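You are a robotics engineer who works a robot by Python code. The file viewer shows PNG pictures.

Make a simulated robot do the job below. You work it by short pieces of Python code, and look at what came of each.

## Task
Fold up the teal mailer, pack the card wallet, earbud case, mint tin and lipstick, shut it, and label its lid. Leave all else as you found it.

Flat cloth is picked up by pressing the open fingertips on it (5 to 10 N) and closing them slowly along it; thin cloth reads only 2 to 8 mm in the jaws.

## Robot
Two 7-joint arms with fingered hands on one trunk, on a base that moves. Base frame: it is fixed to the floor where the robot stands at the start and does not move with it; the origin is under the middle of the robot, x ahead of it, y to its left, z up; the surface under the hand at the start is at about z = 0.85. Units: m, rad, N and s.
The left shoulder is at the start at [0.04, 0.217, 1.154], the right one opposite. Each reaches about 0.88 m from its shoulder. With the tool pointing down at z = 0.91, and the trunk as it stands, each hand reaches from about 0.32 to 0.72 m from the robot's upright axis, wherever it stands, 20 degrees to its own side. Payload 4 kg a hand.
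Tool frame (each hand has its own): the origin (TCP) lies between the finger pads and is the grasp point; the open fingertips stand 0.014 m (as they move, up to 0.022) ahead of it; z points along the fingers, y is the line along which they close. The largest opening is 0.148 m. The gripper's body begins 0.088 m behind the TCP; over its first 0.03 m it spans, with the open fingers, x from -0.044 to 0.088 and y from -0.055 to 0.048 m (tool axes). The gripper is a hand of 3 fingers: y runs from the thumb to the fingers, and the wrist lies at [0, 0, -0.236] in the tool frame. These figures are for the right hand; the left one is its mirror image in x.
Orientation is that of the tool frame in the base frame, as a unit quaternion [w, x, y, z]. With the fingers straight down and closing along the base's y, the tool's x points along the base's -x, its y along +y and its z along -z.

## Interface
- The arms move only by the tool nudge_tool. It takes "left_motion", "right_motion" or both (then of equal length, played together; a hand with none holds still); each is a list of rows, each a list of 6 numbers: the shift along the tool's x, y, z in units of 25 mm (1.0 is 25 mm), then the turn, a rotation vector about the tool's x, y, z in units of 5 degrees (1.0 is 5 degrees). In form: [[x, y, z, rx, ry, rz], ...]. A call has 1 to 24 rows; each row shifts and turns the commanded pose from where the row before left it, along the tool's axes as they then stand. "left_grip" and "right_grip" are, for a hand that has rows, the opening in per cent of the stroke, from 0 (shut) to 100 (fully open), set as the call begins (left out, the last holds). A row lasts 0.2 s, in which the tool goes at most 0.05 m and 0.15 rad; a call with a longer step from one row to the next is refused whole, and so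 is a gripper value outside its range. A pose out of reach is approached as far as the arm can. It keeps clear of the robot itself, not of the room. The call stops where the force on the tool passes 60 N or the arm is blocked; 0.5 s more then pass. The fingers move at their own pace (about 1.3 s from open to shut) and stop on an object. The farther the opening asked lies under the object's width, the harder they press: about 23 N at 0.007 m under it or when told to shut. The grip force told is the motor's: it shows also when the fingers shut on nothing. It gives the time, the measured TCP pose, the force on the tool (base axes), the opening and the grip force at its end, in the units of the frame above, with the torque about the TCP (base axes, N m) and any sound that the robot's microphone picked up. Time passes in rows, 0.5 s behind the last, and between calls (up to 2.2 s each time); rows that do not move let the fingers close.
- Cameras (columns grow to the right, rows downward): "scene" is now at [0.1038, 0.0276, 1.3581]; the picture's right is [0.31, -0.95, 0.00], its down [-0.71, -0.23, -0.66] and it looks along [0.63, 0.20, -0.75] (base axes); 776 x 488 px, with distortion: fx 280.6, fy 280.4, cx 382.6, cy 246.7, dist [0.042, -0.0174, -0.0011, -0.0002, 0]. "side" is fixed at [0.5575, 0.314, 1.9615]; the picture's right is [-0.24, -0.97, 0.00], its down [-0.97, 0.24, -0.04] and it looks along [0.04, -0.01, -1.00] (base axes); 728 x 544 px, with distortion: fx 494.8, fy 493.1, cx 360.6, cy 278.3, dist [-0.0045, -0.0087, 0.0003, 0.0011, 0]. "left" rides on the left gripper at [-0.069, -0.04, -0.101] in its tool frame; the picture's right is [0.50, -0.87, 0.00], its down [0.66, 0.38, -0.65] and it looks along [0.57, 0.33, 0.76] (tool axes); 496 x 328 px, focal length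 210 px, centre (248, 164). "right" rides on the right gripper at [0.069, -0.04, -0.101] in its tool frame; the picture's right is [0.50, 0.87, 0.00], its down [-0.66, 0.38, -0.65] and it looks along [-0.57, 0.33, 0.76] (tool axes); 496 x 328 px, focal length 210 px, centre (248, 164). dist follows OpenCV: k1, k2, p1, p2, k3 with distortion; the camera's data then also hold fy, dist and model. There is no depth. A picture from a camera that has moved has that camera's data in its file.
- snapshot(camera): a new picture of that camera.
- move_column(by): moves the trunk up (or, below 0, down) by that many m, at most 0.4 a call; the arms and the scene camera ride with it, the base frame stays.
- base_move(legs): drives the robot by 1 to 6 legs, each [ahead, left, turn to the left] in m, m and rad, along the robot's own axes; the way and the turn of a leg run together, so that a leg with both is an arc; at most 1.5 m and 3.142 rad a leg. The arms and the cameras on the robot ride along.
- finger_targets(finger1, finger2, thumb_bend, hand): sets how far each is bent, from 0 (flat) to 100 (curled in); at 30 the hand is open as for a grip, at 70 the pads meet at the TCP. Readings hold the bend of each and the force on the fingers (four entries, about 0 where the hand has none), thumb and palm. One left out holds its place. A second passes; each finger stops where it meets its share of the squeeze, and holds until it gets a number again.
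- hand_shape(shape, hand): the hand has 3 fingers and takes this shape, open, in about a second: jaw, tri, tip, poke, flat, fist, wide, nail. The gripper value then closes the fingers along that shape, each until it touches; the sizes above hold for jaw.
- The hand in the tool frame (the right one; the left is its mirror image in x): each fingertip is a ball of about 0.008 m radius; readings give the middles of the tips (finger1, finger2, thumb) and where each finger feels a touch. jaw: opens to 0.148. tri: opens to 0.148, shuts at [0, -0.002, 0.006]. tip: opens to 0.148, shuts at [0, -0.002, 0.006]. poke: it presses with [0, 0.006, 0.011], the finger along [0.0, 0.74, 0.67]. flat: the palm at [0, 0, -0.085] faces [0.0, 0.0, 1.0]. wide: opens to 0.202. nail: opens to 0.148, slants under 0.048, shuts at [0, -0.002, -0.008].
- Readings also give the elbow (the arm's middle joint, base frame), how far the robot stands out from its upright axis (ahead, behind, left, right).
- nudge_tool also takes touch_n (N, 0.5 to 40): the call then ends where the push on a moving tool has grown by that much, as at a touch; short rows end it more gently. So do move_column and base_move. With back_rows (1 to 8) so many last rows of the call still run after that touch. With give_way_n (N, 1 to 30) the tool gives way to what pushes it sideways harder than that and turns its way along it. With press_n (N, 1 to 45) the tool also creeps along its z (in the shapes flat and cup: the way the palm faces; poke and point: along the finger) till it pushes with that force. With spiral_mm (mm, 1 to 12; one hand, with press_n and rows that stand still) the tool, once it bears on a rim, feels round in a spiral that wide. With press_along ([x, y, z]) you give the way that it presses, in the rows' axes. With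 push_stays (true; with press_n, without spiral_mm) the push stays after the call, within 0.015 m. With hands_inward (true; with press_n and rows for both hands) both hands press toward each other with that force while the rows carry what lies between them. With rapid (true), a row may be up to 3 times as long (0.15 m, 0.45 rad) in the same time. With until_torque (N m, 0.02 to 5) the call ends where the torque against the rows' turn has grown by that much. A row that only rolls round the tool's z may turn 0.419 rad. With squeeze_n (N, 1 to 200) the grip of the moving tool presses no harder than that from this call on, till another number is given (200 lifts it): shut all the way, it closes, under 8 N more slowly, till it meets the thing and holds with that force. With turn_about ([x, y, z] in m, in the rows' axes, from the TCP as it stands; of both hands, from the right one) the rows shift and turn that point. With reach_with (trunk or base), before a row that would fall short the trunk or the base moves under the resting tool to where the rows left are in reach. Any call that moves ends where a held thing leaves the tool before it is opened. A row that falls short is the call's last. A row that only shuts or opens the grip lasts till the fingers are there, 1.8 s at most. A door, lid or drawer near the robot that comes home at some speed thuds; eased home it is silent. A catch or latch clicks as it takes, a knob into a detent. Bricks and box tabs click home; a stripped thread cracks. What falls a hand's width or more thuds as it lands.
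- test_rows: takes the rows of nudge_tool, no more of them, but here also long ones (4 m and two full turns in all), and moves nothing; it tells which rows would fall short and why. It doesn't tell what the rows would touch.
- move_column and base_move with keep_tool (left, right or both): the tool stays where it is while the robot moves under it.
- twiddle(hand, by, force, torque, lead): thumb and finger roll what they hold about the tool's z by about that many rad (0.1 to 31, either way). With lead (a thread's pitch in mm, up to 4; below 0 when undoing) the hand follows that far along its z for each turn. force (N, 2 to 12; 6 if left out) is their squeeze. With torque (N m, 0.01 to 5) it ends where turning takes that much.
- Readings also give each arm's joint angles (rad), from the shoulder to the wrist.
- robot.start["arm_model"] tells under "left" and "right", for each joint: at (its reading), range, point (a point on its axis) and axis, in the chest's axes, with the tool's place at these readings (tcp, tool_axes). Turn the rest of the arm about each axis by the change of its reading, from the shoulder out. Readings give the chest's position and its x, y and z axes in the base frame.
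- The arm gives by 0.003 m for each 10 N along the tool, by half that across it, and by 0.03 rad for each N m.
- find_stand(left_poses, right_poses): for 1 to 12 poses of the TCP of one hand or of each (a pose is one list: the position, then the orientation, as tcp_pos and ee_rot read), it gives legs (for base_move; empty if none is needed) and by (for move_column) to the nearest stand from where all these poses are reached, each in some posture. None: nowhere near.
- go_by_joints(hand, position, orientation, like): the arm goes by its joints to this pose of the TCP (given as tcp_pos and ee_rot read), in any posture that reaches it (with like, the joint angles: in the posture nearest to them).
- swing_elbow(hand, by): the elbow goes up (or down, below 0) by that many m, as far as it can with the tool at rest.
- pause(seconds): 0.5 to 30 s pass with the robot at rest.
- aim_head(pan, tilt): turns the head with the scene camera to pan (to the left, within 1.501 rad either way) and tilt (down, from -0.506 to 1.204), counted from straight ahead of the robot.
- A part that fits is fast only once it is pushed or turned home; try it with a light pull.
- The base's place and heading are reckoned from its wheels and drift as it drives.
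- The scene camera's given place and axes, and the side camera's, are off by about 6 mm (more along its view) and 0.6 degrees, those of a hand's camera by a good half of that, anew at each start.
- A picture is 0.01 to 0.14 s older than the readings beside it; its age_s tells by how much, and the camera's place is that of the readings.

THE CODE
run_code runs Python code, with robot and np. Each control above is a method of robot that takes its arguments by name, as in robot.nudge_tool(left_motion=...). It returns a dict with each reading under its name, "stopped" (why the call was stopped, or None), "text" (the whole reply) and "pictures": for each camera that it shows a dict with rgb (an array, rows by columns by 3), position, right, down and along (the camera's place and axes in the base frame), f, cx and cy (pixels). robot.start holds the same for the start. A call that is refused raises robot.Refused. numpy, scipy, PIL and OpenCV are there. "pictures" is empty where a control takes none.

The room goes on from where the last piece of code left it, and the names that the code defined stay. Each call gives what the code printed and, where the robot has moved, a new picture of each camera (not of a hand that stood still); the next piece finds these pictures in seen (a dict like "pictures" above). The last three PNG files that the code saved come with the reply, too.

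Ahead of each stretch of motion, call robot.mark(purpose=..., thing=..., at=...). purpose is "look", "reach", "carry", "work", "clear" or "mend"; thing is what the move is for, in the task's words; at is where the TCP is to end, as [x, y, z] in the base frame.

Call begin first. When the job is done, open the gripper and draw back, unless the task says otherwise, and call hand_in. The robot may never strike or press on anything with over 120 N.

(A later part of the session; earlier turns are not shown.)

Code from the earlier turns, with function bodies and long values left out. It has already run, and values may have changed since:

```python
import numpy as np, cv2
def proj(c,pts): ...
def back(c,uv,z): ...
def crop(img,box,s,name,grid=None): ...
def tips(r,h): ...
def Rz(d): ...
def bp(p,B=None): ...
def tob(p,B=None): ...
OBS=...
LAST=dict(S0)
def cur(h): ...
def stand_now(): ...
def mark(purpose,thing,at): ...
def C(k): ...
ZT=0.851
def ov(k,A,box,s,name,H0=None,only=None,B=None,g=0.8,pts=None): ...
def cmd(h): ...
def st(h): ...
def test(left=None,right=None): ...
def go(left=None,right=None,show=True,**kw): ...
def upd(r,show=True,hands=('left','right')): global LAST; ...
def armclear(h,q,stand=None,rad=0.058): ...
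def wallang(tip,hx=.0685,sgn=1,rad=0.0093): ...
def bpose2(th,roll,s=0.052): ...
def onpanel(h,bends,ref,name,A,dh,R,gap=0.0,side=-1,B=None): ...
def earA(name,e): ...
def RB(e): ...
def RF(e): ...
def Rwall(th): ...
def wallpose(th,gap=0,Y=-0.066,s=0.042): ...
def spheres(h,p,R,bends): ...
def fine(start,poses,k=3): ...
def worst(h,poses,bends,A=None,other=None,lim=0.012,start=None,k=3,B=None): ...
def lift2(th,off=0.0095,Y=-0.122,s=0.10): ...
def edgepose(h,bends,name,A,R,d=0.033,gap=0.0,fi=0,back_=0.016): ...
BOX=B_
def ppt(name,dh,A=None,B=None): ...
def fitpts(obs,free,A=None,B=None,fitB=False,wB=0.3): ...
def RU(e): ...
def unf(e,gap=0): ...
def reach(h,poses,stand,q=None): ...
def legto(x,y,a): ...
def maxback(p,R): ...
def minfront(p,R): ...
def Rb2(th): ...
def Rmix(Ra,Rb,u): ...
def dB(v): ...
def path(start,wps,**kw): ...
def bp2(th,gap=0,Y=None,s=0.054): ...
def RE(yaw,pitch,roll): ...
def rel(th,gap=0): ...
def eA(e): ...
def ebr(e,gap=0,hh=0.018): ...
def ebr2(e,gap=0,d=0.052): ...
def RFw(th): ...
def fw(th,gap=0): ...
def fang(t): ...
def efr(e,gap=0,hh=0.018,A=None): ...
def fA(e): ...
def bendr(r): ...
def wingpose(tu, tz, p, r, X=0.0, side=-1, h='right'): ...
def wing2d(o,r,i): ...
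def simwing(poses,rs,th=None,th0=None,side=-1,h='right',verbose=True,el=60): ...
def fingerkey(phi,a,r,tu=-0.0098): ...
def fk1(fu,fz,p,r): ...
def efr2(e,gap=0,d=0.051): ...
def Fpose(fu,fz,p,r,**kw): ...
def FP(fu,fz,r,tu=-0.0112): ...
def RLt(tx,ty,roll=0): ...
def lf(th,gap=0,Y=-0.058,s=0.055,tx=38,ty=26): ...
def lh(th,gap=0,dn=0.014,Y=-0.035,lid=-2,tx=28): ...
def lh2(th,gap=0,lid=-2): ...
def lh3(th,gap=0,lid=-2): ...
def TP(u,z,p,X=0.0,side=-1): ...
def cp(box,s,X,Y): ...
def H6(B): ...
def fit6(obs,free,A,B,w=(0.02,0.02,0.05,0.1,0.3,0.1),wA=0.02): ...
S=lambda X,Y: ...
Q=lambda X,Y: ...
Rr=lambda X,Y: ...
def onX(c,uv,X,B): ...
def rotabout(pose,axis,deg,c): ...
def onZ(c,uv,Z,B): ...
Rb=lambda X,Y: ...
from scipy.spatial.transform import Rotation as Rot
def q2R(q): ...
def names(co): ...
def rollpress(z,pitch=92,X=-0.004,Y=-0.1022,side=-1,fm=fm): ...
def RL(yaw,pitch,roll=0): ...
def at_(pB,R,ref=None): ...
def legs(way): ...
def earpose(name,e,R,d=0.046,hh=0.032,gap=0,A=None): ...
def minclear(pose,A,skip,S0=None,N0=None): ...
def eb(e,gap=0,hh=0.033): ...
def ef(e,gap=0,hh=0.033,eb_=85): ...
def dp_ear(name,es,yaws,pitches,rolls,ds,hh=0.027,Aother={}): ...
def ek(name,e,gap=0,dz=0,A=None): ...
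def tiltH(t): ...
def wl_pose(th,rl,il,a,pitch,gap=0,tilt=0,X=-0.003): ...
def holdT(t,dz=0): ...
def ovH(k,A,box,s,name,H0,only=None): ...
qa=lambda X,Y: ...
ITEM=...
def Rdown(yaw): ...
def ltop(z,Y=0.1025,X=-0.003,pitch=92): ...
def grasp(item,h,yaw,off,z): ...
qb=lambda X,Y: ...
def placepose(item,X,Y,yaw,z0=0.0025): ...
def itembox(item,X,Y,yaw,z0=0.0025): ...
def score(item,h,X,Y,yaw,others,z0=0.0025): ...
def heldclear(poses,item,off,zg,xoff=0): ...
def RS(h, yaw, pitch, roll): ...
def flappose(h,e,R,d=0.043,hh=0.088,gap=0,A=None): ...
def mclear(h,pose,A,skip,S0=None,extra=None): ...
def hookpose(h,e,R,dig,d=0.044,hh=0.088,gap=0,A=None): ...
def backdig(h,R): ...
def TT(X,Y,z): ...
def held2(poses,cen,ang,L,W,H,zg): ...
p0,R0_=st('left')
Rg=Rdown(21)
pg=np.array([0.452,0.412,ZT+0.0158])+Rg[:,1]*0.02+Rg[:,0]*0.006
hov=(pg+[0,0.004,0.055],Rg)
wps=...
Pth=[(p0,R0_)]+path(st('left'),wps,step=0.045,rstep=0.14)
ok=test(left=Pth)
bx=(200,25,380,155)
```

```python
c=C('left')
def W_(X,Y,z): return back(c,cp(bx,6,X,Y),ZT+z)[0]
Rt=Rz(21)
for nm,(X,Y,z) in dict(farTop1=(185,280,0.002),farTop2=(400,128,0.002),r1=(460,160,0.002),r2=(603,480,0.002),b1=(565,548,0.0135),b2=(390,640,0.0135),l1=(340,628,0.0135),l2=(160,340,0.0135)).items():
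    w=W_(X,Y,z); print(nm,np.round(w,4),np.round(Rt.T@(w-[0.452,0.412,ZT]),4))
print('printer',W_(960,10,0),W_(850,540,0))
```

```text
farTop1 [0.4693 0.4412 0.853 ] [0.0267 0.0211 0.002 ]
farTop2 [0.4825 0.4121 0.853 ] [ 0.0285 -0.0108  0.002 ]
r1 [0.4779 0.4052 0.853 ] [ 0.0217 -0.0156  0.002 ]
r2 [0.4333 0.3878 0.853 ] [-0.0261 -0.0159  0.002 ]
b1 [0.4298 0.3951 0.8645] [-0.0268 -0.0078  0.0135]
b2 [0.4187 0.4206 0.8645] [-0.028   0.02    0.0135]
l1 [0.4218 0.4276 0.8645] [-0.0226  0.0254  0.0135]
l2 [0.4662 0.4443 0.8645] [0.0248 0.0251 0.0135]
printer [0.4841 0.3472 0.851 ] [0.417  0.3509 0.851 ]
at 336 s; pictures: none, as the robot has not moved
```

```python
ITEM['tin']=(0.4509,0.4164,22.0,0.057,0.042,0.015); OBS.pop('tin',None)
Rg=Rdown(22); pg=np.array([0.4509,0.4164,ZT+0.0155])+Rg[:,1]*0.02+Rg[:,0]*0.005
Pth=path(st('left'),[(pg+[0,0,0.02],Rg),(pg,Rg)],step=0.016)
print(len(Pth),worst('left',Pth,[43]*3,lim=0.02))
mark('reach','mint tin',pg)
r=go(left=Pth,left_grip=67)
print(tips(LAST,'left')-[0,0,ZT])
```

```text
5 {'t1-table': (1, 4), 't2-table': (1, 4), 't0-table': (1, 4), 'f0-table': (8, 4), 'f1-table': (8, 4), 'f2-table': (9, 4), 'f2-printer': (19, 3)}
t 337.2 stopped: None
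  left p [0.4399, 0.4336, 0.8677] F [0.4, 0.8, 0.4] T [-0.04, -0.01, 0.01] gap 0.096 bend [44.0, 43.0, 44.0] ff [0.0, 0.0, 0.0, 0.0, 0.0, 0.0] q [ 1.77  1.2  -2.1   2.06 -2.09  1.48 -0.78]
  ( right [0.7098, -0.1735, 1.0094] F [-0.1, 0.8, 1.0] )
   left miss mm [1.1 0.5 1.2] deg [ 0.1  0.2 -0.1] elbow [0.2389, 0.6062, 1.1992]
[[0.4744 0.4778 0.0106]
 [0.384  0.4415 0.0107]
 [0.4611 0.3801 0.011 ]]
at 337 s; pictures: scene, left, side
```

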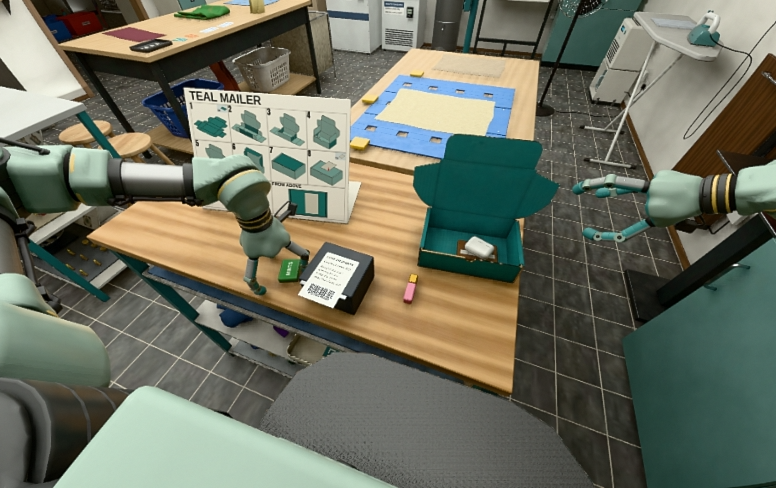

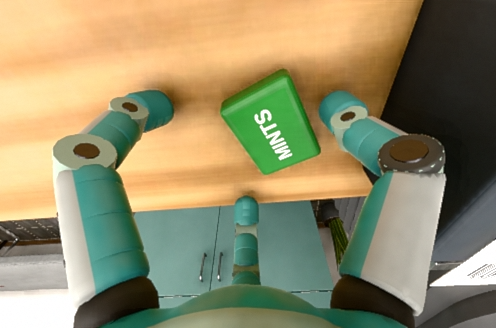

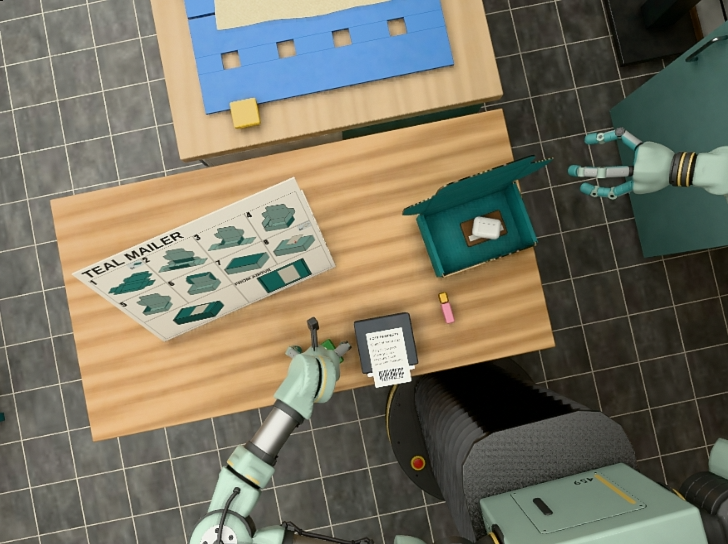

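```python
r=upd(robot.finger_targets(finger1=70,finger2=70,thumb_bend=50,hand='left'),hands=['left'])
print(r['left_fingertips'],r['left_touch'])
```

```text
t 338.5 stopped: None
  left p [0.4396, 0.4329, 0.8687] F [0.0, -0.2, 3.4] T [0.06, 0.1, 0.01] gap 0.0638 bend [49.0, 49.0, 50.0] ff [1.3, 2.6, 0.0, 0.0, 0.1, 0.0] q [ 1.78  1.2  -2.09  2.06 -2.09  1.48 -0.78]
  ( right [0.7096, -0.1739, 1.0095] F [-0.1, -0.3, -0.3] )
[[-0.0391, 0.0217, 0.01], [0.0399, 0.0231, 0.0095], [0.0008, -0.0446, 0.0058]] [[-0.0415, 0.022, 0.0189], [0.0416, 0.0224, 0.0189], None]
at 339 s; pictures: scene, left, side
```

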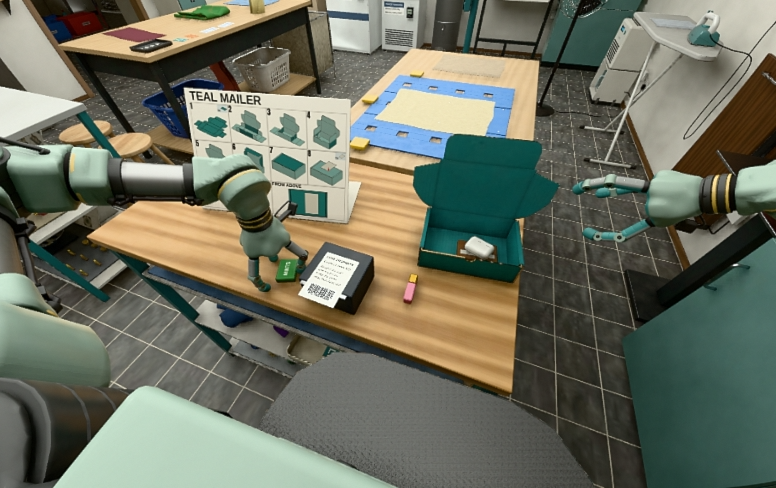

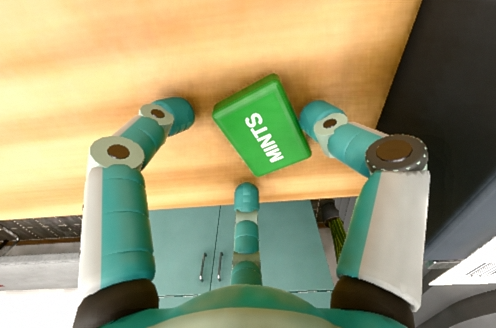

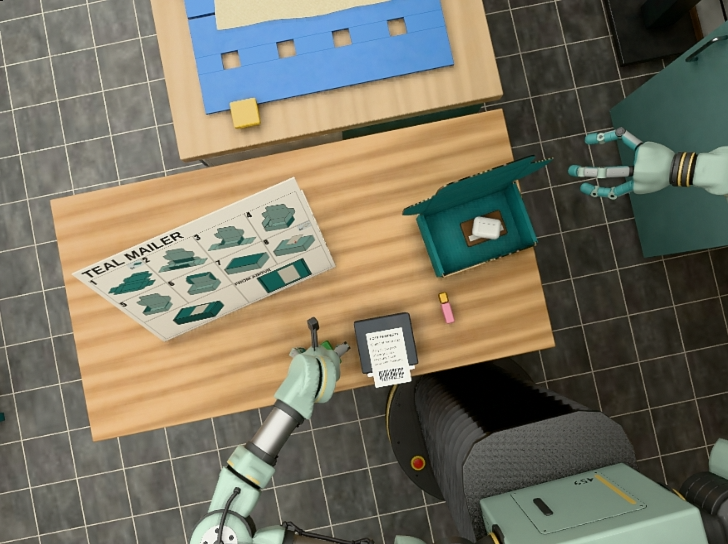

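```python
for b in (56,66):
    r=upd(robot.finger_targets(finger1=b,finger2=b,hand='left'),hands=['left'])
    print(r['left_fingertips'],r['left_touch'])
    if r['left_contact_force'][2]>2.5: break
```

```text
t 340.0 stopped: None
  left p [0.4397, 0.4329, 0.8683] F [0.0, 0.4, 0.2] T [0.01, 0.0, 0.02] gap 0.0548 bend [55.0, 55.0, 50.0] ff [0.0, 0.1, 0.1, 0.0, 0.1, 0.0] q [ 1.77  1.2  -2.1   2.05 -2.09  1.48 -0.78]
  ( right [0.7097, -0.1737, 1.0094] F [-0.2, 0.2, 0.3] )
Traceback (most recent call last):
  File "code226", line 3, in <module>
    print(r['left_fingertips'],r['left_touch'])
                               ~^^^^^^^^^^^^^^
KeyError: 'left_touch'
at 340 s; pictures: scene, left, side
```

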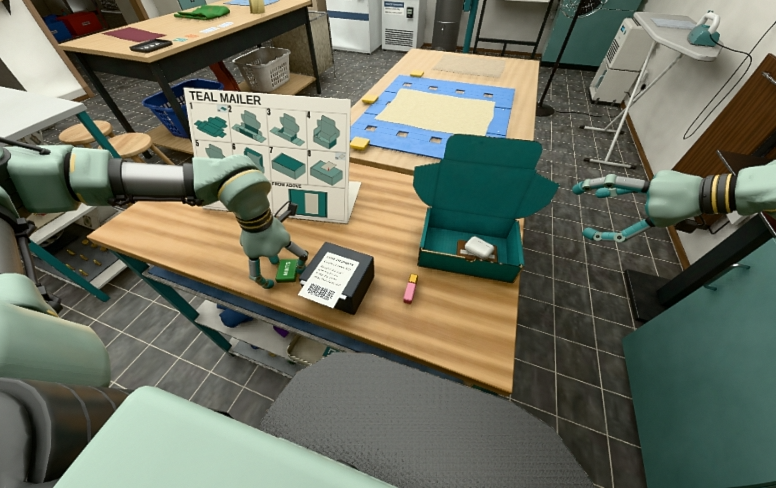

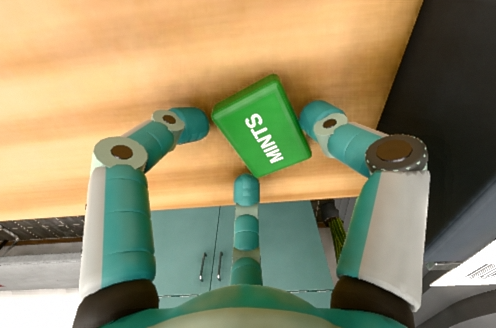

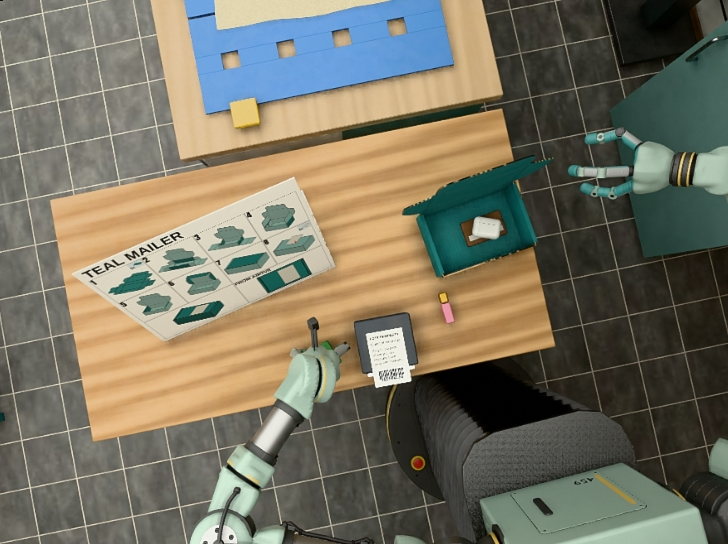

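```python
bx=(160,55,360,205); crop(C('left')['rgb'],bx,5,'a.png',20); print(LAST['left_fingertips'])
c=C('left'); p,R=cur('left')
img=c['rgb'].astype(int); m=(img[...,1]>img[...,0]+35)&(img[...,1]>img[...,2]+45)
import cv2
n,lab,stt,_=cv2.connectedComponentsWithStats(m.astype(np.uint8)); k=1+stt[1:,4].argmax()
cnt=max(cv2.findContours((lab==k).astype(np.uint8),cv2.RETR_EXTERNAL,cv2.CHAIN_APPROX_NONE)[0],key=len)[:,0]
from scipy.optimize import minimize
from scipy.spatial import ConvexHull
def sil(x):
    P=[]
    for z,sh in((0.002,0.001),(0.012,0.0),(0.015,0.003)):
        for sx in(-1,1):
            for sy in(-1,1):
                for a in np.radians([0,30,60,90]):
                    q=np.array([sx*(0.0285-0.004+(0.004-sh)*np.cos(a)),sy*(0.021-0.004+(0.004-sh)*np.sin(a)),0]); P.append(Rz(x[2])@q+[x[0]/1000,x[1]/1000,ZT+z])
    uv=proj(c,np.array(P)); return uv[ConvexHull(uv).vertices].astype(np.float32)
def cost(x):
    h=sil(x); return np.mean([min(abs(cv2.pointPolygonTest(h,(float(u),float(v)),True)),4)**2 for u,v in cnt[::3]])
o=minimize(cost,[450,420,20],method='Nelder-Mead',options=dict(initial_simplex=np.array([[450,420,20],[454,420,20],[450,424,20],[450,420,27]])));print(o.x,o.fun)
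cen=np.array([o.x[0]/1000,o.x[1]/1000,ZT+0.008]); print('tool',R.T@(cen-p))
for sx in(-1,1):
    for sy in(-1,1): print(np.round(R.T@(cen+Rz(o.x[2])@np.array([sx*0.0285,sy*0.021,0])-p),4))
```

```text
[[-0.0296, 0.0172, 0.0061], [0.0293, 0.0172, 0.009], [0.0008, -0.0446, 0.0058]]
[448.0768 421.2528  20.5871] 2.7861481702631954
tool [-0.0035 -0.014   0.0092]
[ 0.0255 -0.0343  0.0093]
[0.0245 0.0077 0.0095]
[-0.0315 -0.0356  0.009 ]
[-0.0324  0.0064  0.0092]
at 340 s; pictures: a.png
```

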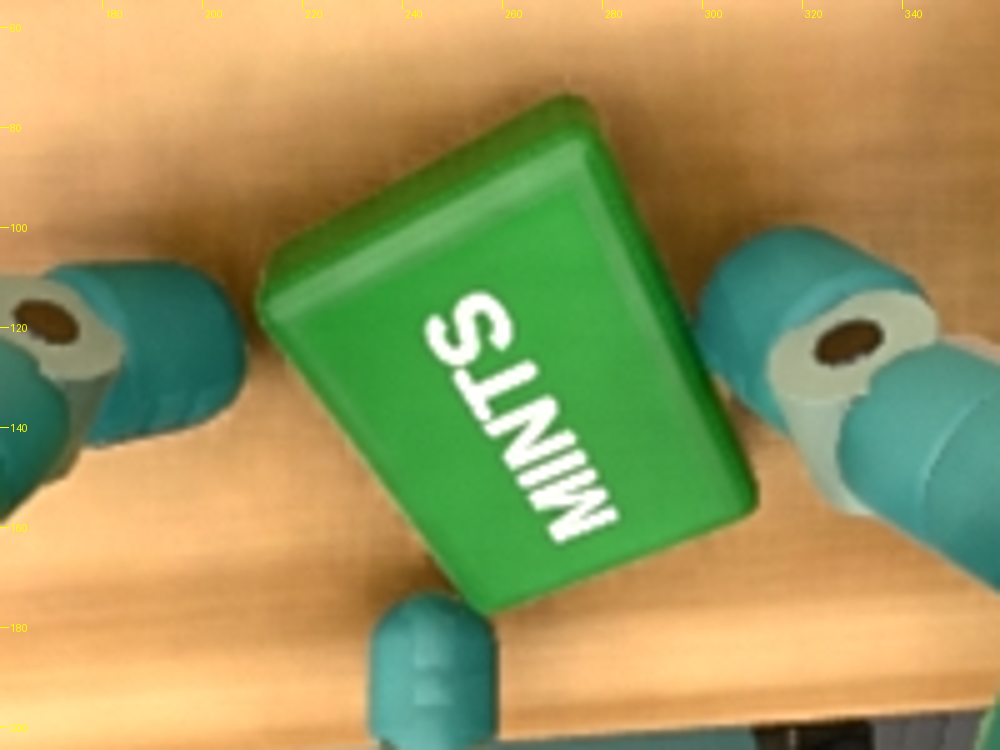

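```python
r=upd(robot.finger_targets(finger1=65,finger2=65,thumb_bend=47.5,hand='left'),hands=['left'])
print(r['left_fingertips'],r.get('left_touch'))
```

```text
t 341.2 stopped: None
  left p [0.4397, 0.433, 0.868] F [0.8, -0.3, 0.4] T [0.01, 0.01, -0.01] gap 0.0471 bend [64.0, 65.0, 47.0] ff [0.2, 0.1, 0.0, 0.1, 0.2, 0.0] q [ 1.77  1.2  -2.1   2.06 -2.09  1.47 -0.78]
  ( right [0.7098, -0.1737, 1.0094] F [1.3, 0.0, -0.2] )
[[-0.0167, 0.0099, 0.0061], [0.0146, 0.009, 0.0059], [0.0004, -0.0498, 0.0063]] None
at 341 s; pictures: scene, left, side
```

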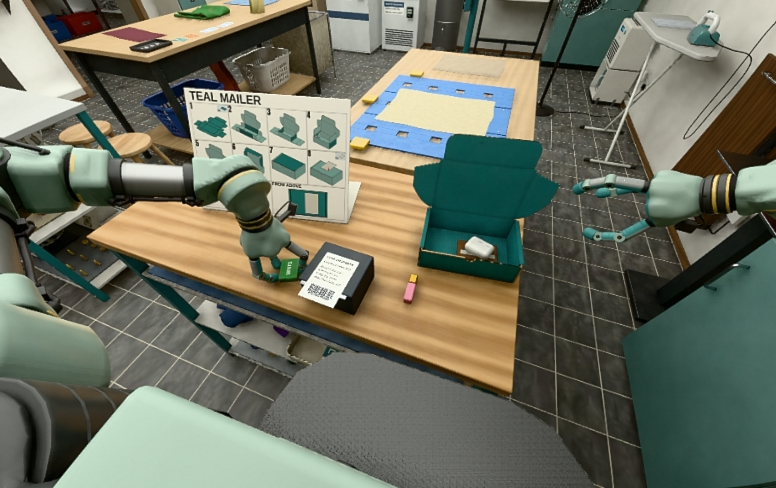

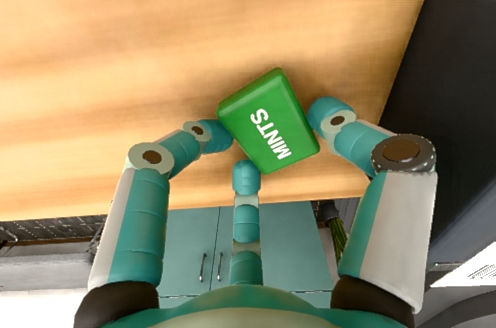

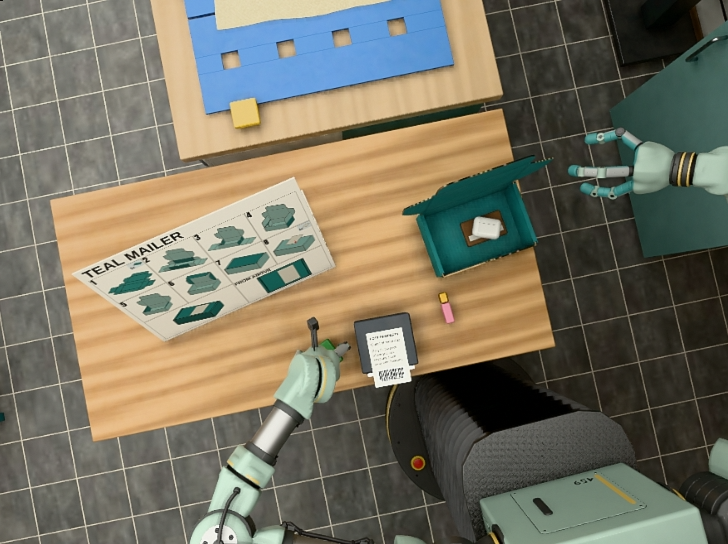

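```python
r=upd(robot.finger_targets(finger1=68,finger2=68,thumb_bend=54,hand='left'),hands=['left'])
print(r['left_fingertips'],r.get('left_touch'))
```

```text
t 342.3 stopped: None
  left p [0.4397, 0.4328, 0.8694] F [0.2, 0.4, 3.0] T [0.01, 0.02, 0.0] gap 0.0425 bend [64.0, 65.0, 50.0] ff [4.8, 5.2, 0.1, 0.0, 10.0, 0.0] q [ 1.78  1.2  -2.09  2.06 -2.09  1.48 -0.78]
  ( right [0.7096, -0.174, 1.0095] F [0.4, 1.1, -0.1] )
[[-0.0135, 0.0096, 0.0091], [0.0126, 0.0104, 0.0077], [0.0009, -0.0449, 0.0058]] [[-0.0155, 0.004, 0.0078], [0.0127, 0.0041, 0.0076], [0.0005, -0.0395, 0.0056]]
at 342 s; pictures: scene, left, side
```

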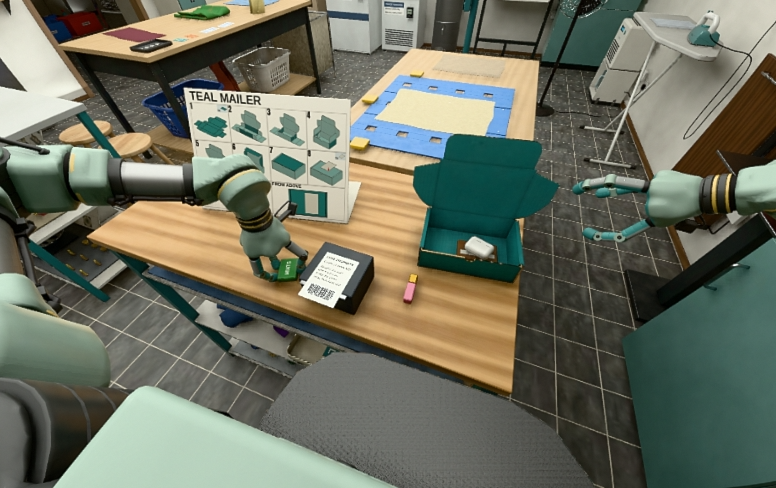

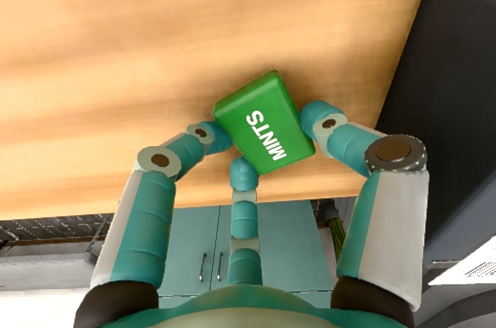

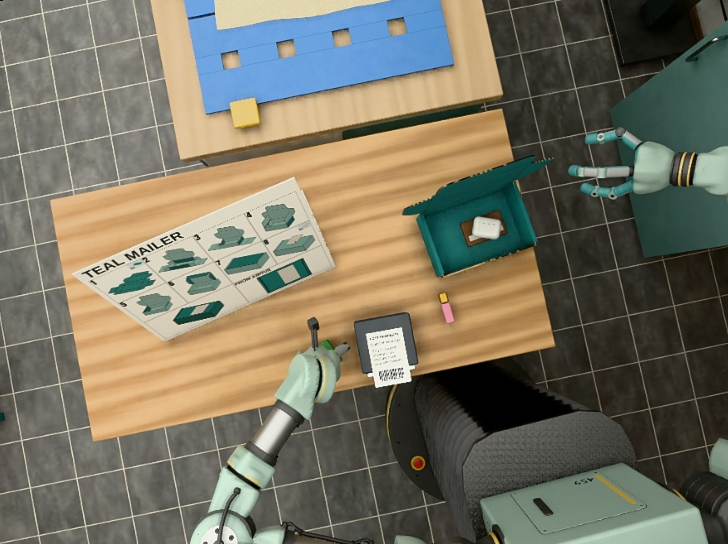

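```python
c=C('left'); p,R=cur('left')
img=c['rgb'].astype(int); m=(img[...,1]>img[...,0]+35)&(img[...,1]>img[...,2]+45)
n,lab,stt,_=cv2.connectedComponentsWithStats(m.astype(np.uint8)); k=1+stt[1:,4].argmax()
cnt=max(cv2.findContours((lab==k).astype(np.uint8),cv2.RETR_EXTERNAL,cv2.CHAIN_APPROX_NONE)[0],key=len)[:,0]
o=minimize(cost,[450,418,20],method='Nelder-Mead',options=dict(initial_simplex=np.array([[450,418,20],[454,418,20],[450,422,20],[450,418,27]])));print(o.x,o.fun)
cen=np.array([o.x[0]/1000,o.x[1]/1000,ZT+0.008]); print('tool',R.T@(cen-p))
ov('side',{},(400,150,560,290),6,'a.png',only=['base','front','back','rL','rR','iL','iR'])
```

```text
[449.6728 418.3954  22.1418] 2.5163346630335623
tool [-0.0039 -0.0171  0.0104]
at 342 s; pictures: a.png
```

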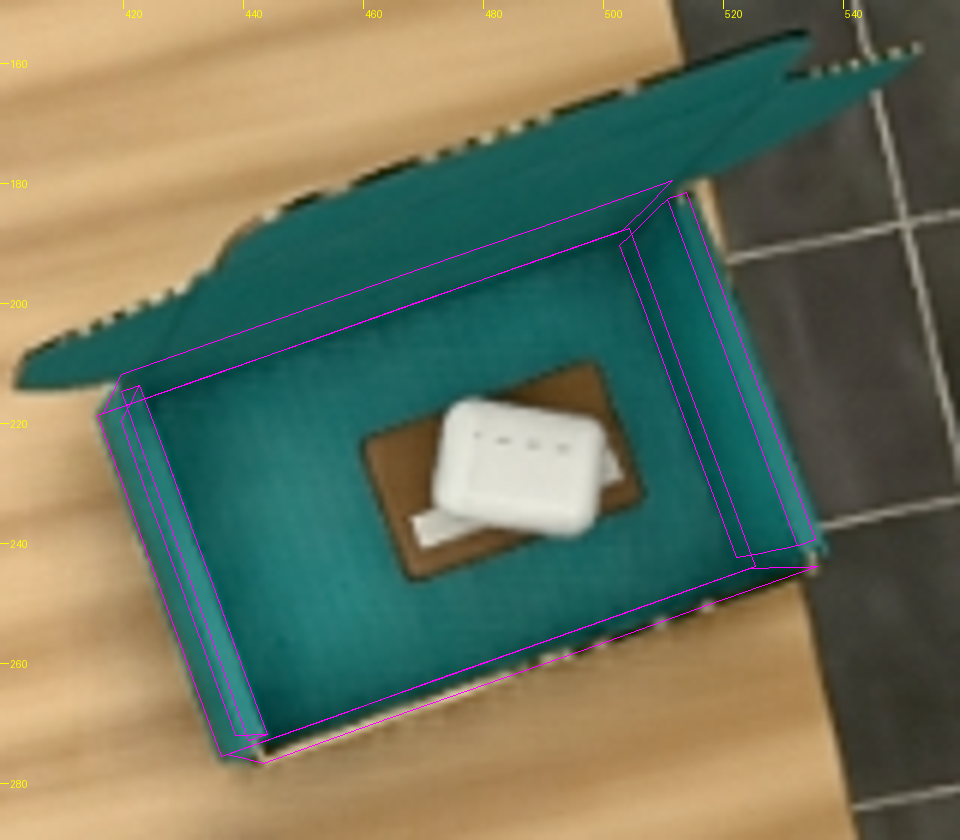

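```python
c=C('side'); bx=(400,150,560,290)
for P,z in(((362,440),.0145),((412,582),.0145),((596,362),.0145),((647,497),.0145),((455,398),.03),((432,512),.03),((606,420),.03),((592,537),.03)):
    print(np.round(onZ(c,cp(bx,6,*P),z,BOX),4))
offT=np.array([-0.004,-0.0175,0])
for yaw in(94,100,106):
  for Y in(0.046,0.050):
    Rp=Rdown(BOX[2]+yaw); pp=bp([-0.002,Y,0.0025+0.018])-Rp@offT
    cs=tob(np.array([pp+Rp@(offT+[sx*0.0285,sy*0.021,0]) for sx in(-1,1) for sy in(-1,1)]))
    print(yaw,Y,np.round(cs[:,1].min(),3),np.round(cs[:,1].max(),3),{k:v for k,v in worst('left',[(pp,Rp)],[61,61,46],start=(pp+[0,0,0.09],Rp),lim=0.014).items() if 'base' not in k and 'table' not in k})
```

```text
[0.0253 0.0195 0.0145]
[-0.0309  0.0203  0.0145]
[ 0.0236 -0.0729  0.0145]
[-0.0304 -0.0731  0.0145]
[ 0.0273 -0.0142  0.03  ]
[-0.0095  0.0083  0.03  ]
[ 0.001  -0.0637  0.03  ]
[-0.0379 -0.0438  0.03  ]
94 0.046 0.016 0.076 {'f0-rL': (6, 0), 'f0-iL': (6, 0), 'f0-eFL': (10, 0), 'f0-oL': (13, 0)}
94 0.05 0.02 0.08 {'f0-rL': (2, 0), 'f0-iL': (2, 0), 'f0-eFL': (6, 0), 'f0-oL': (9, 0)}
100 0.046 0.014 0.078 {'f0-rL': (11, 0), 'f0-iL': (11, 0), 'f0-front': (13, 0)}
100 0.05 0.018 0.082 {'f0-rL': (7, 0), 'f0-iL': (7, 0), 'f0-eFL': (11, 0), 'f0-front': (13, 0), 'f0-oL': (14, 0)}
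106 0.046 0.013 0.079 {'f0-front': (10, 0)}
106 0.05 0.017 0.083 {'f0-front': (10, 0), 'f0-rL': (12, 0), 'f0-iL': (12, 0)}
at 342 s; pictures: none, as the robot has not moved
```

```python
XB=Rz(BOX[2])@np.array([1,0,0.]); YB=Rz(BOX[2])@np.array([0,1,0.])
def leanX(a): return Rot.from_rotvec(np.radians(a)*XB).as_matrix()
offT3=np.array([-0.004,-0.0175,0.018])
Rp=leanX(6)@Rdown(BOX[2]+97); print('tool z in B',Rz(BOX[2]).T@Rp[:,2])
pp=bp([-0.002,0.0525,0.0025+0.003])-Rp@offT3
cs=tob(np.array([pp+Rp@(offT3+[sx*0.0285,sy*0.021,-sz*0.015]) for sx in(-1,1) for sy in(-1,1) for sz in(0,1)])); print(np.round(cs,4))
print(tob(pp),worst('left',[(pp,Rp)],[61,61,46],start=(pp+[0,0,0.09],Rp),lim=0.014))
p0,R0_=st('left')
wps=[(p0+[0,0,0.05],R0_),(np.array([0.455,0.405,0.965]),Rdown(30)),(np.array([0.52,0.26,0.995]),Rdown(66)),(pp+[-0.012,0.018,0.105],leanX(4)@Rdown(BOX[2]+92)),(pp+[0,0,0.06],Rp),(pp+[0,0,0.009],Rp)]
Pth=[(p0+[0,0,0.006],R0_)]+path((p0+[0,0,0.006],R0_),wps,step=0.042,rstep=0.135); print(len(Pth))
print(worst('left',Pth,[64,65,50],lim=0.02)); print(held2(fine(st('left'),Pth,3),offT3,0,0.057,0.042,0.015,0.018)); print(test(left=Pth))
```

```text
tool z in B [-0.      0.1045 -0.9945]
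[[ 0.0154  0.0832  0.0087]
 [ 0.0154  0.0816  0.0236]
 [-0.0263  0.0781  0.0082]
 [-0.0263  0.0765  0.0231]
 [ 0.0223  0.0269  0.0028]
 [ 0.0223  0.0253  0.0177]
 [-0.0194  0.0218  0.0023]
 [-0.0194  0.0203  0.0172]]
[[-0.0189  0.0445  0.0228]] {'t1-base': (5, 0), 't2-base': (7, 0), 't1-table': (7, 0), 't0-base': (9, 0), 'f0-rL': (9, 0), 'f0-iL': (9, 0), 't2-table': (9, 0), 'f1-base': (11, 0), 't0-table': (11, 0), 'f1-table': (13, 0)}
18
{'t0-table': (3, 0), 't2-table': (3, 0), 't1-table': (3, 0), 'f0-table': (10, 0), 'f2-table': (10, 0), 'f1-table': (10, 0), 'f0-rL': (13, 17), 'f0-iL': (13, 17), 't1-base': (14, 17), 't2-base': (16, 17), 'f2-lid': (18, 16), 'f0-eFL': (18, 17), 't0-base': (18, 17), 'f0-front': (19, 17), 'f2-printer': (20, 0)}
(np.float64(0.0168), 'iL', 47)
True
at 342 s; pictures: scene, side
```

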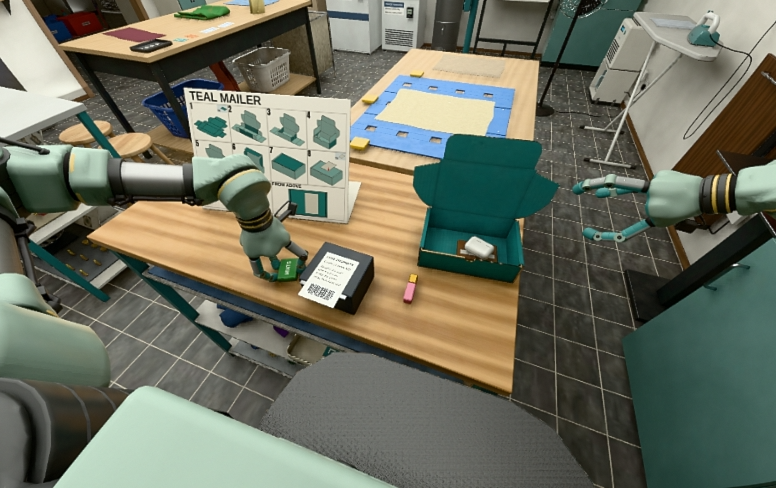

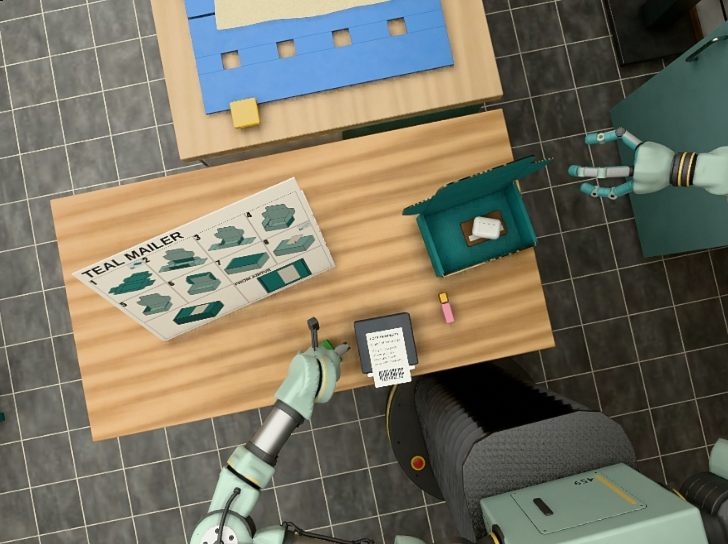

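```python
pp=pp+YB*0.0015
wps=[(p0+[0,0,0.05],R0_),(np.array([0.455,0.405,0.965]),Rdown(30)),(np.array([0.52,0.26,0.995]),Rdown(66)),(pp+[-0.012,0.016,0.105],leanX(4)@Rdown(BOX[2]+92)),(pp+[0,0,0.06],Rp),(pp+[0,0,0.015],Rp)]
Pth=[(p0+[0,0,0.006],R0_)]+path((p0+[0,0,0.006],R0_),wps,step=0.042,rstep=0.135)
mark('carry','mint tin',pp)
r=go(left=Pth); print(r.get('left_touch'),tob(cur('left')[0]))
```

```text
t 347.1 stopped: None
  left p [0.6255, 0.0784, 0.8887] F [0.4, 0.6, -0.5] T [0.02, 0.0, 0.02] gap 0.0421 bend [64.0, 65.0, 50.0] ff [4.4, 5.4, 0.1, 0.1, 9.8, 0.1] q [ 1.61  0.06 -1.85  1.12 -1.99  1.72  0.72]
  ( right [0.711, -0.175, 1.0092] F [-0.5, -0.1, -0.2] )
   left miss mm [ 0.9 -1.5 -0.1] deg [-0.   0.1 -0. ] elbow [0.4571, 0.2713, 1.1855]
[[-0.014, 0.0041, 0.0091], [0.0118, 0.0041, 0.0074], [0.0001, -0.0402, 0.0057]] [[-0.0182  0.0444  0.0377]]
at 347 s; pictures: scene, left, side
```

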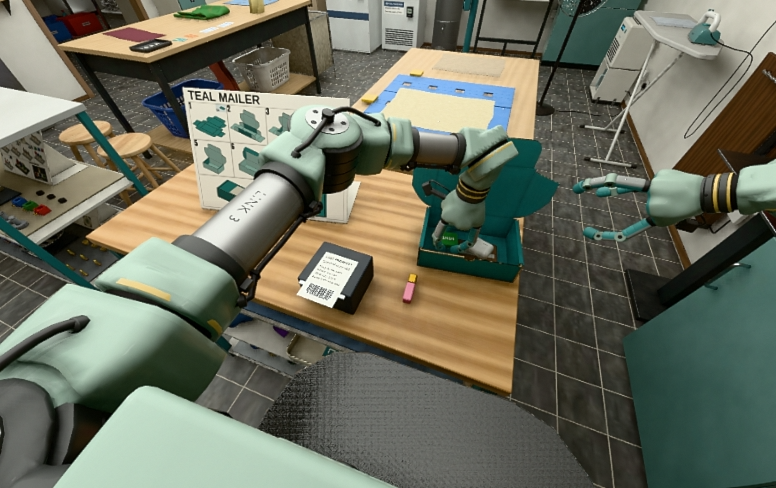

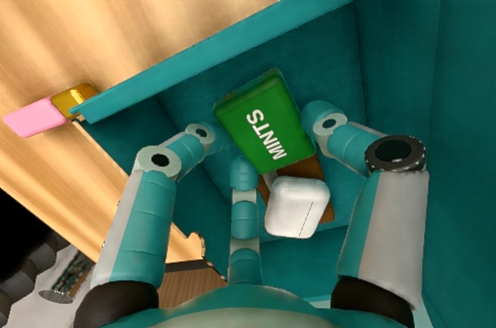

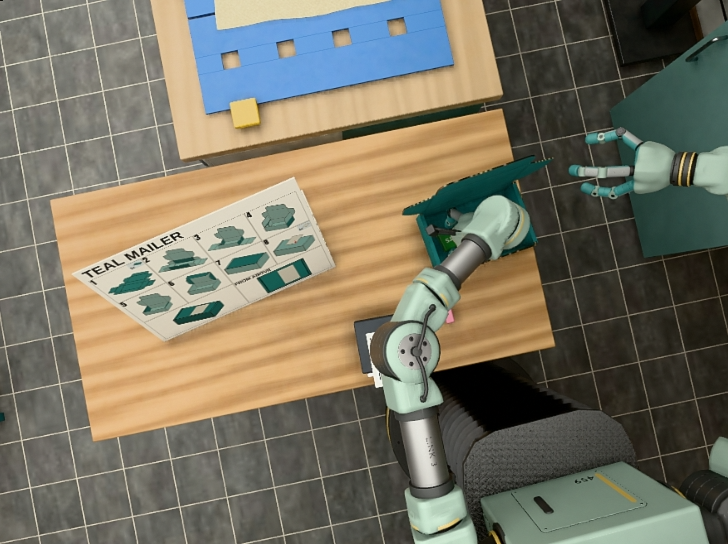

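```python
bx=(60,0,400,260); ov('left',{},bx,3,'a.png',only=['base','front','back','rL','iL'],pts=np.array([bp([0.0253,0.0195,0.0145]),bp([-0.0309,0.0203,0.0145]),bp([0.0236,-0.0729,0.0145])]))
```

```text
at 347 s; pictures: a.png
```

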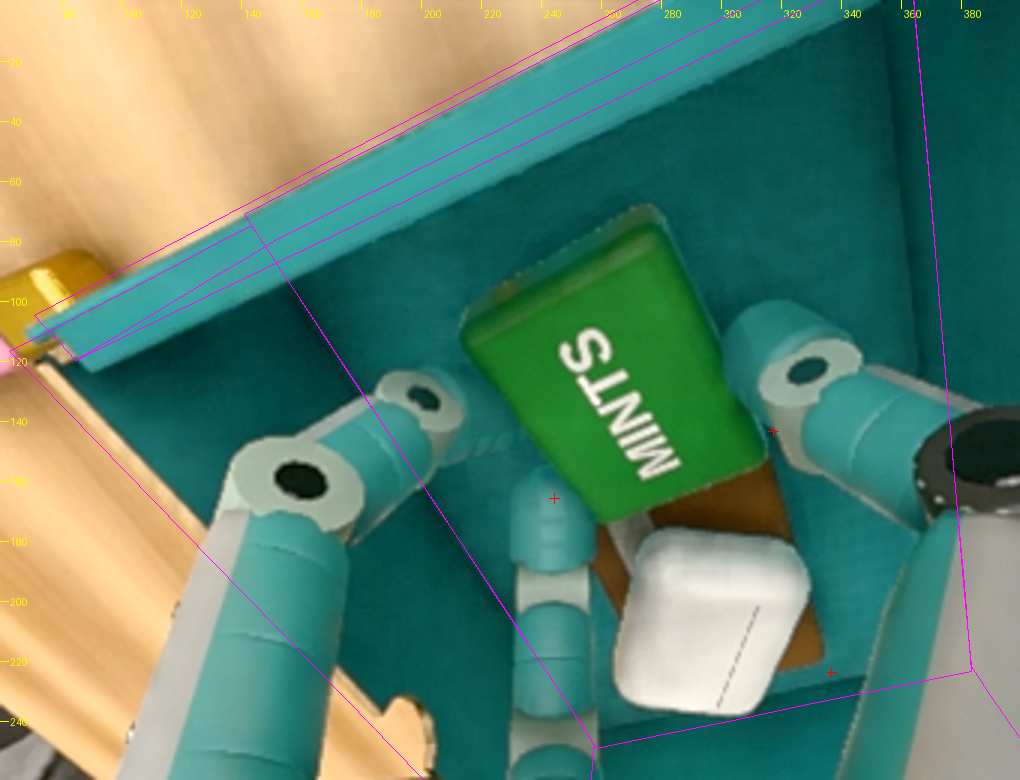

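```python
Pth=[(pp+YB*0.004+[0,0,0.014],Rp),(pp+YB*0.004+[0,0,0.009],Rp),(pp+YB*0.003+[0,0,0.005],Rp),(pp+YB*0.000+[0,0,0.003],Rp),(pp-YB*0.002+[0,0,0.001],Rp),(pp-YB*0.002+[0,0,-0.002],Rp),(pp-YB*0.002+[0,0,-0.005],Rp)]
r=go(left=Pth,touch_n=2.5); print(r.get('left_touch'),tob(cur('left')[0]))
```

```text
t 349.2 stopped: stopped in row 7 (left hand): the force on the tool changed by as much as was asked; the commanded pose now lies on the row's line, as far along as the tool got
  left p [0.6267, 0.0777, 0.873] F [-0.1, 0.1, 0.3] T [0.0, 0.01, -0.05] gap 0.0423 bend [64.0, 65.0, 50.0] ff [5.1, 4.1, 0.0, 0.0, 9.3, 0.1] q [ 1.58  0.06 -1.85  1.1  -2.    1.7   0.73]
  ( right [0.7112, -0.1749, 1.0089] F [-0.4, -0.3, 0.3] )
   left miss mm [ 1.9 -0.3  4.2] deg [-0.   0.1 -0. ] elbow [0.4566, 0.2698, 1.178]
[[-0.0158, 0.0036, 0.0071], [0.0117, 0.0039, 0.0082], [0.0004, -0.0403, 0.0063]] [[-0.0171  0.0436  0.022 ]]
at 349 s; pictures: scene, left, side
```

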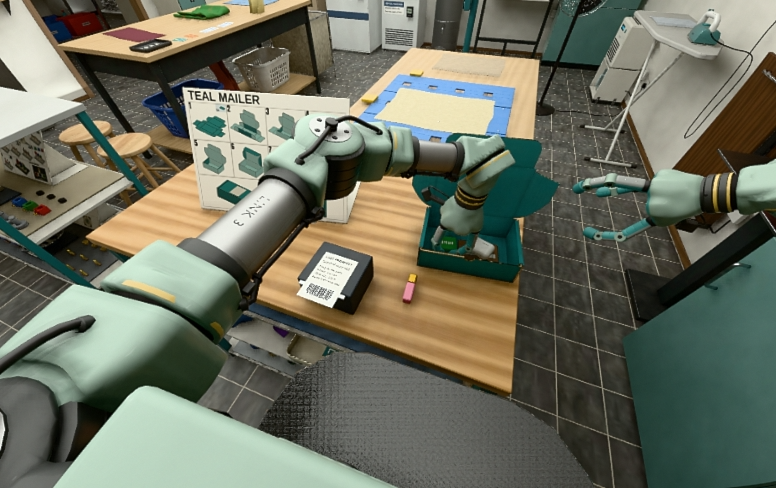

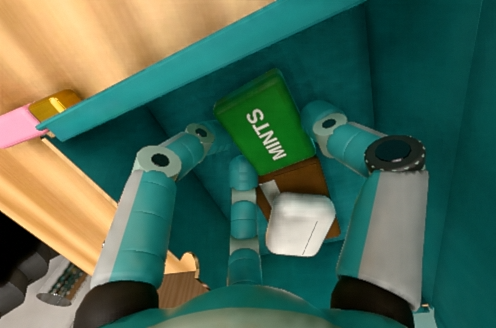

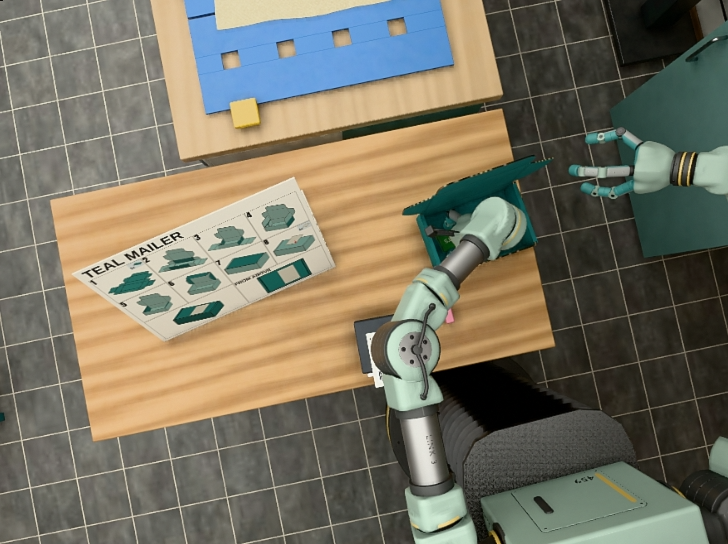

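```python
p0,R0_=st('left'); OBS.pop('lipstick',None)
Rg=Rdown(2); pg=np.array([0.4925,0.1355,ZT+0.0158])+Rg[:,1]*0.0055
wps=[(p0+[0,-0.003,0.045],R0_),(p0+[-0.008,0.0,0.088],leanX(4)@Rdown(92)),(np.array([0.565,0.105,0.975]),Rdown(62)),(np.array([0.505,0.135,0.955]),Rdown(18)),(pg+[0,0,0.052],Rg)]
Pth=path(st('left'),wps,step=0.04,rstep=0.14); print(len(Pth))
print(worst('left',Pth,[61,61,46],lim=0.022)); ok=test(left=Pth)
o,q=reach('left',Pth+[(pg,Rg)],stand_now()); print(armclear('left',q),q)
print(worst('left',[(pg,Rg)],[52]*3,start=Pth[-1],lim=0.03))
```

```text
17
{'t1-base': (10, 0), 'f0-rL': (11, 0), 'f0-iL': (11, 0), 't2-base': (13, 0), 't1-table': (13, 0), 't0-base': (15, 0), 'f0-eFL': (15, 0), 't2-table': (15, 0), 'f1-base': (17, 0), 'f0-front': (17, 0), 'f2-lid': (17, 0), 't0-table': (17, 0), 'f0-oL': (18, 0), 'f2-back': (19, 0), 'f1-table': (19, 0), 'f2-base': (21, 0), 'f0-base': (22, 0)}
(array([0.432, 0.396, 1.199]), {'table': 194, 'printer': 138, 'label': 143, 'card': 263}) [ 1.6532  0.4207 -1.9489  1.8939 -2.0196  1.4451 -0.4981]
{'t0-table': (2, 0), 't2-table': (2, 0), 't1-table': (2, 0), 'f0-table': (8, 0), 'f1-table': (8, 0), 'f2-table': (9, 0)}
at 349 s; pictures: scene, side
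```

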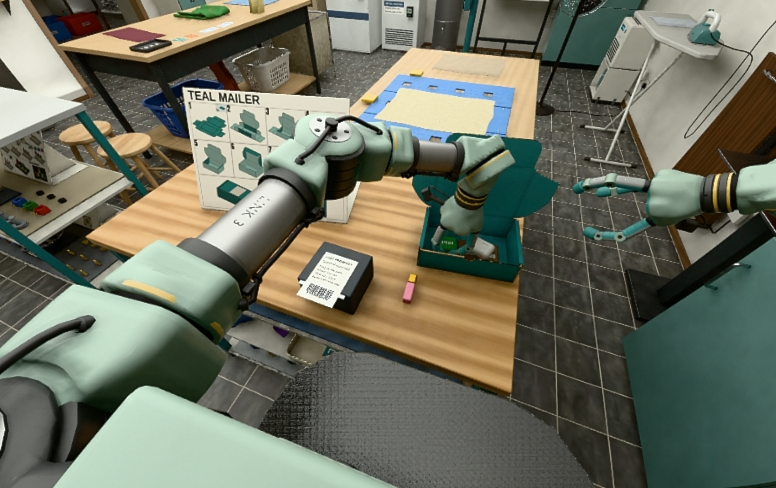

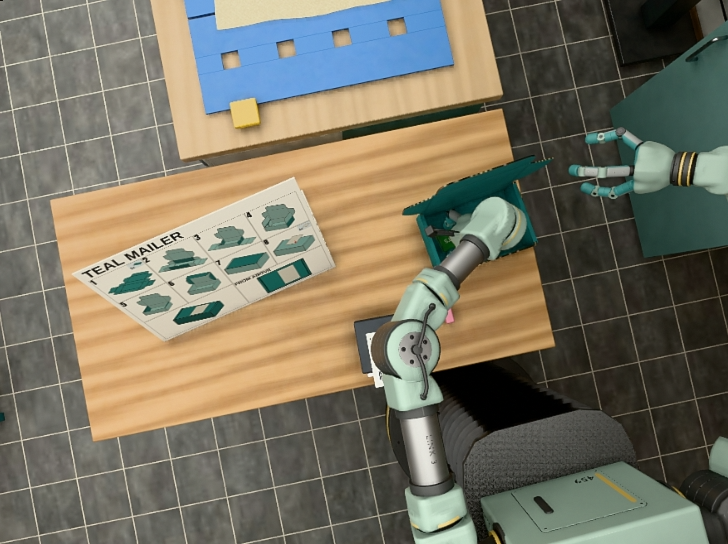

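```python
print(worst('left',Pth[:5],[57,57,45.5],lim=0.012),ok)
mark('clear','mint tin',p0+[0,0,0.088])
r=upd(robot.finger_targets(finger1=57,finger2=57,thumb_bend=45.5,hand='left'),hands=['left'])
if max(r['left_finger forces'])<1:
    mark('reach','lipstick',pg)
    r=go(left=Pth)
```

```text
{'f0-rL': (7, 0), 'f0-iL': (7, 0), 't1-base': (10, 0), 'f0-eFL': (12, 0), 't1-table': (12, 0)} True
t 350.5 stopped: None
  left p [0.6254, 0.0775, 0.8738] F [0.2, 1.6, 1.8] T [-0.03, -0.02, -0.01] gap 0.0602 bend [57.0, 60.0, 45.0] ff [0.0, 1.8, 0.0, 0.1, 0.0, 0.0] q [ 1.58  0.06 -1.85  1.1  -2.    1.7   0.73]
  ( right [0.711, -0.1749, 1.0093] F [0.0, 0.1, 0.6] )
at 351 s; pictures: scene, left, side
```

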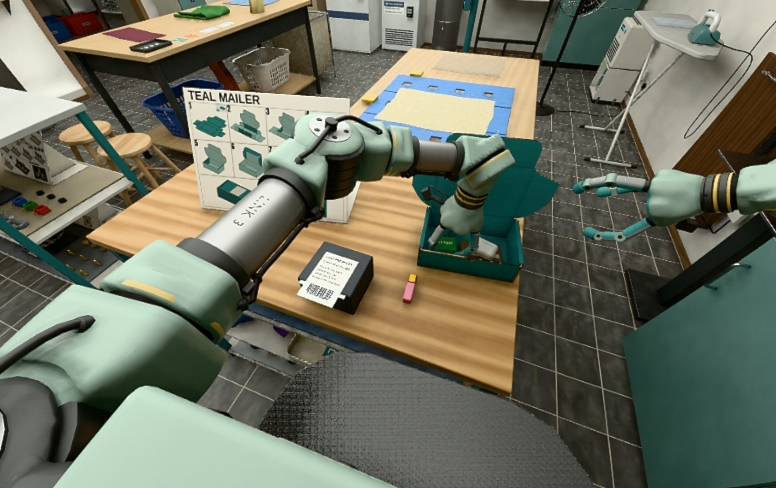

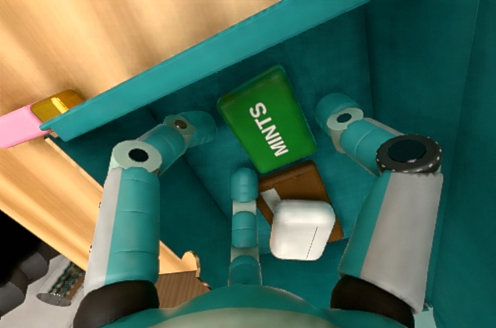

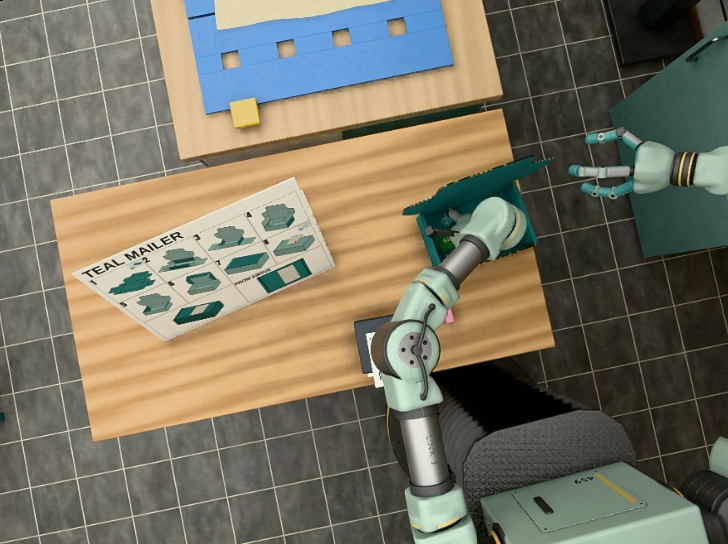

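```python
print(LAST.get('left_touch'))
p0,R0_=st('left')
wps[0]=(p0+[-0.002,-0.003,0.045],R0_)
Pth=path(st('left'),wps,step=0.04,rstep=0.14)
mark('reach','lipstick',pg)
r=go(left=Pth)
```

```text
[None, [0.0326, 0.0178, 0.0057], None]
t 355.1 stopped: None
  left p [0.4942, 0.1453, 0.9195] F [-0.4, 0.2, -0.3] T [0.02, 0.0, 0.0] gap 0.0623 bend [56.0, 56.0, 45.0] ff [0.0, 0.1, 0.0, 0.0, 0.0, 0.1] q [ 1.77  0.44 -1.91  1.94 -1.94  1.51 -0.53]
  ( right [0.7109, -0.1749, 1.0092] F [0.7, -0.7, -0.4] )
   left miss mm [1.9 4.3 0.7] deg [-0.1 -0.1 -0.1] elbow [0.4237, 0.4079, 1.2377]
at 355 s; pictures: scene, left, side
```

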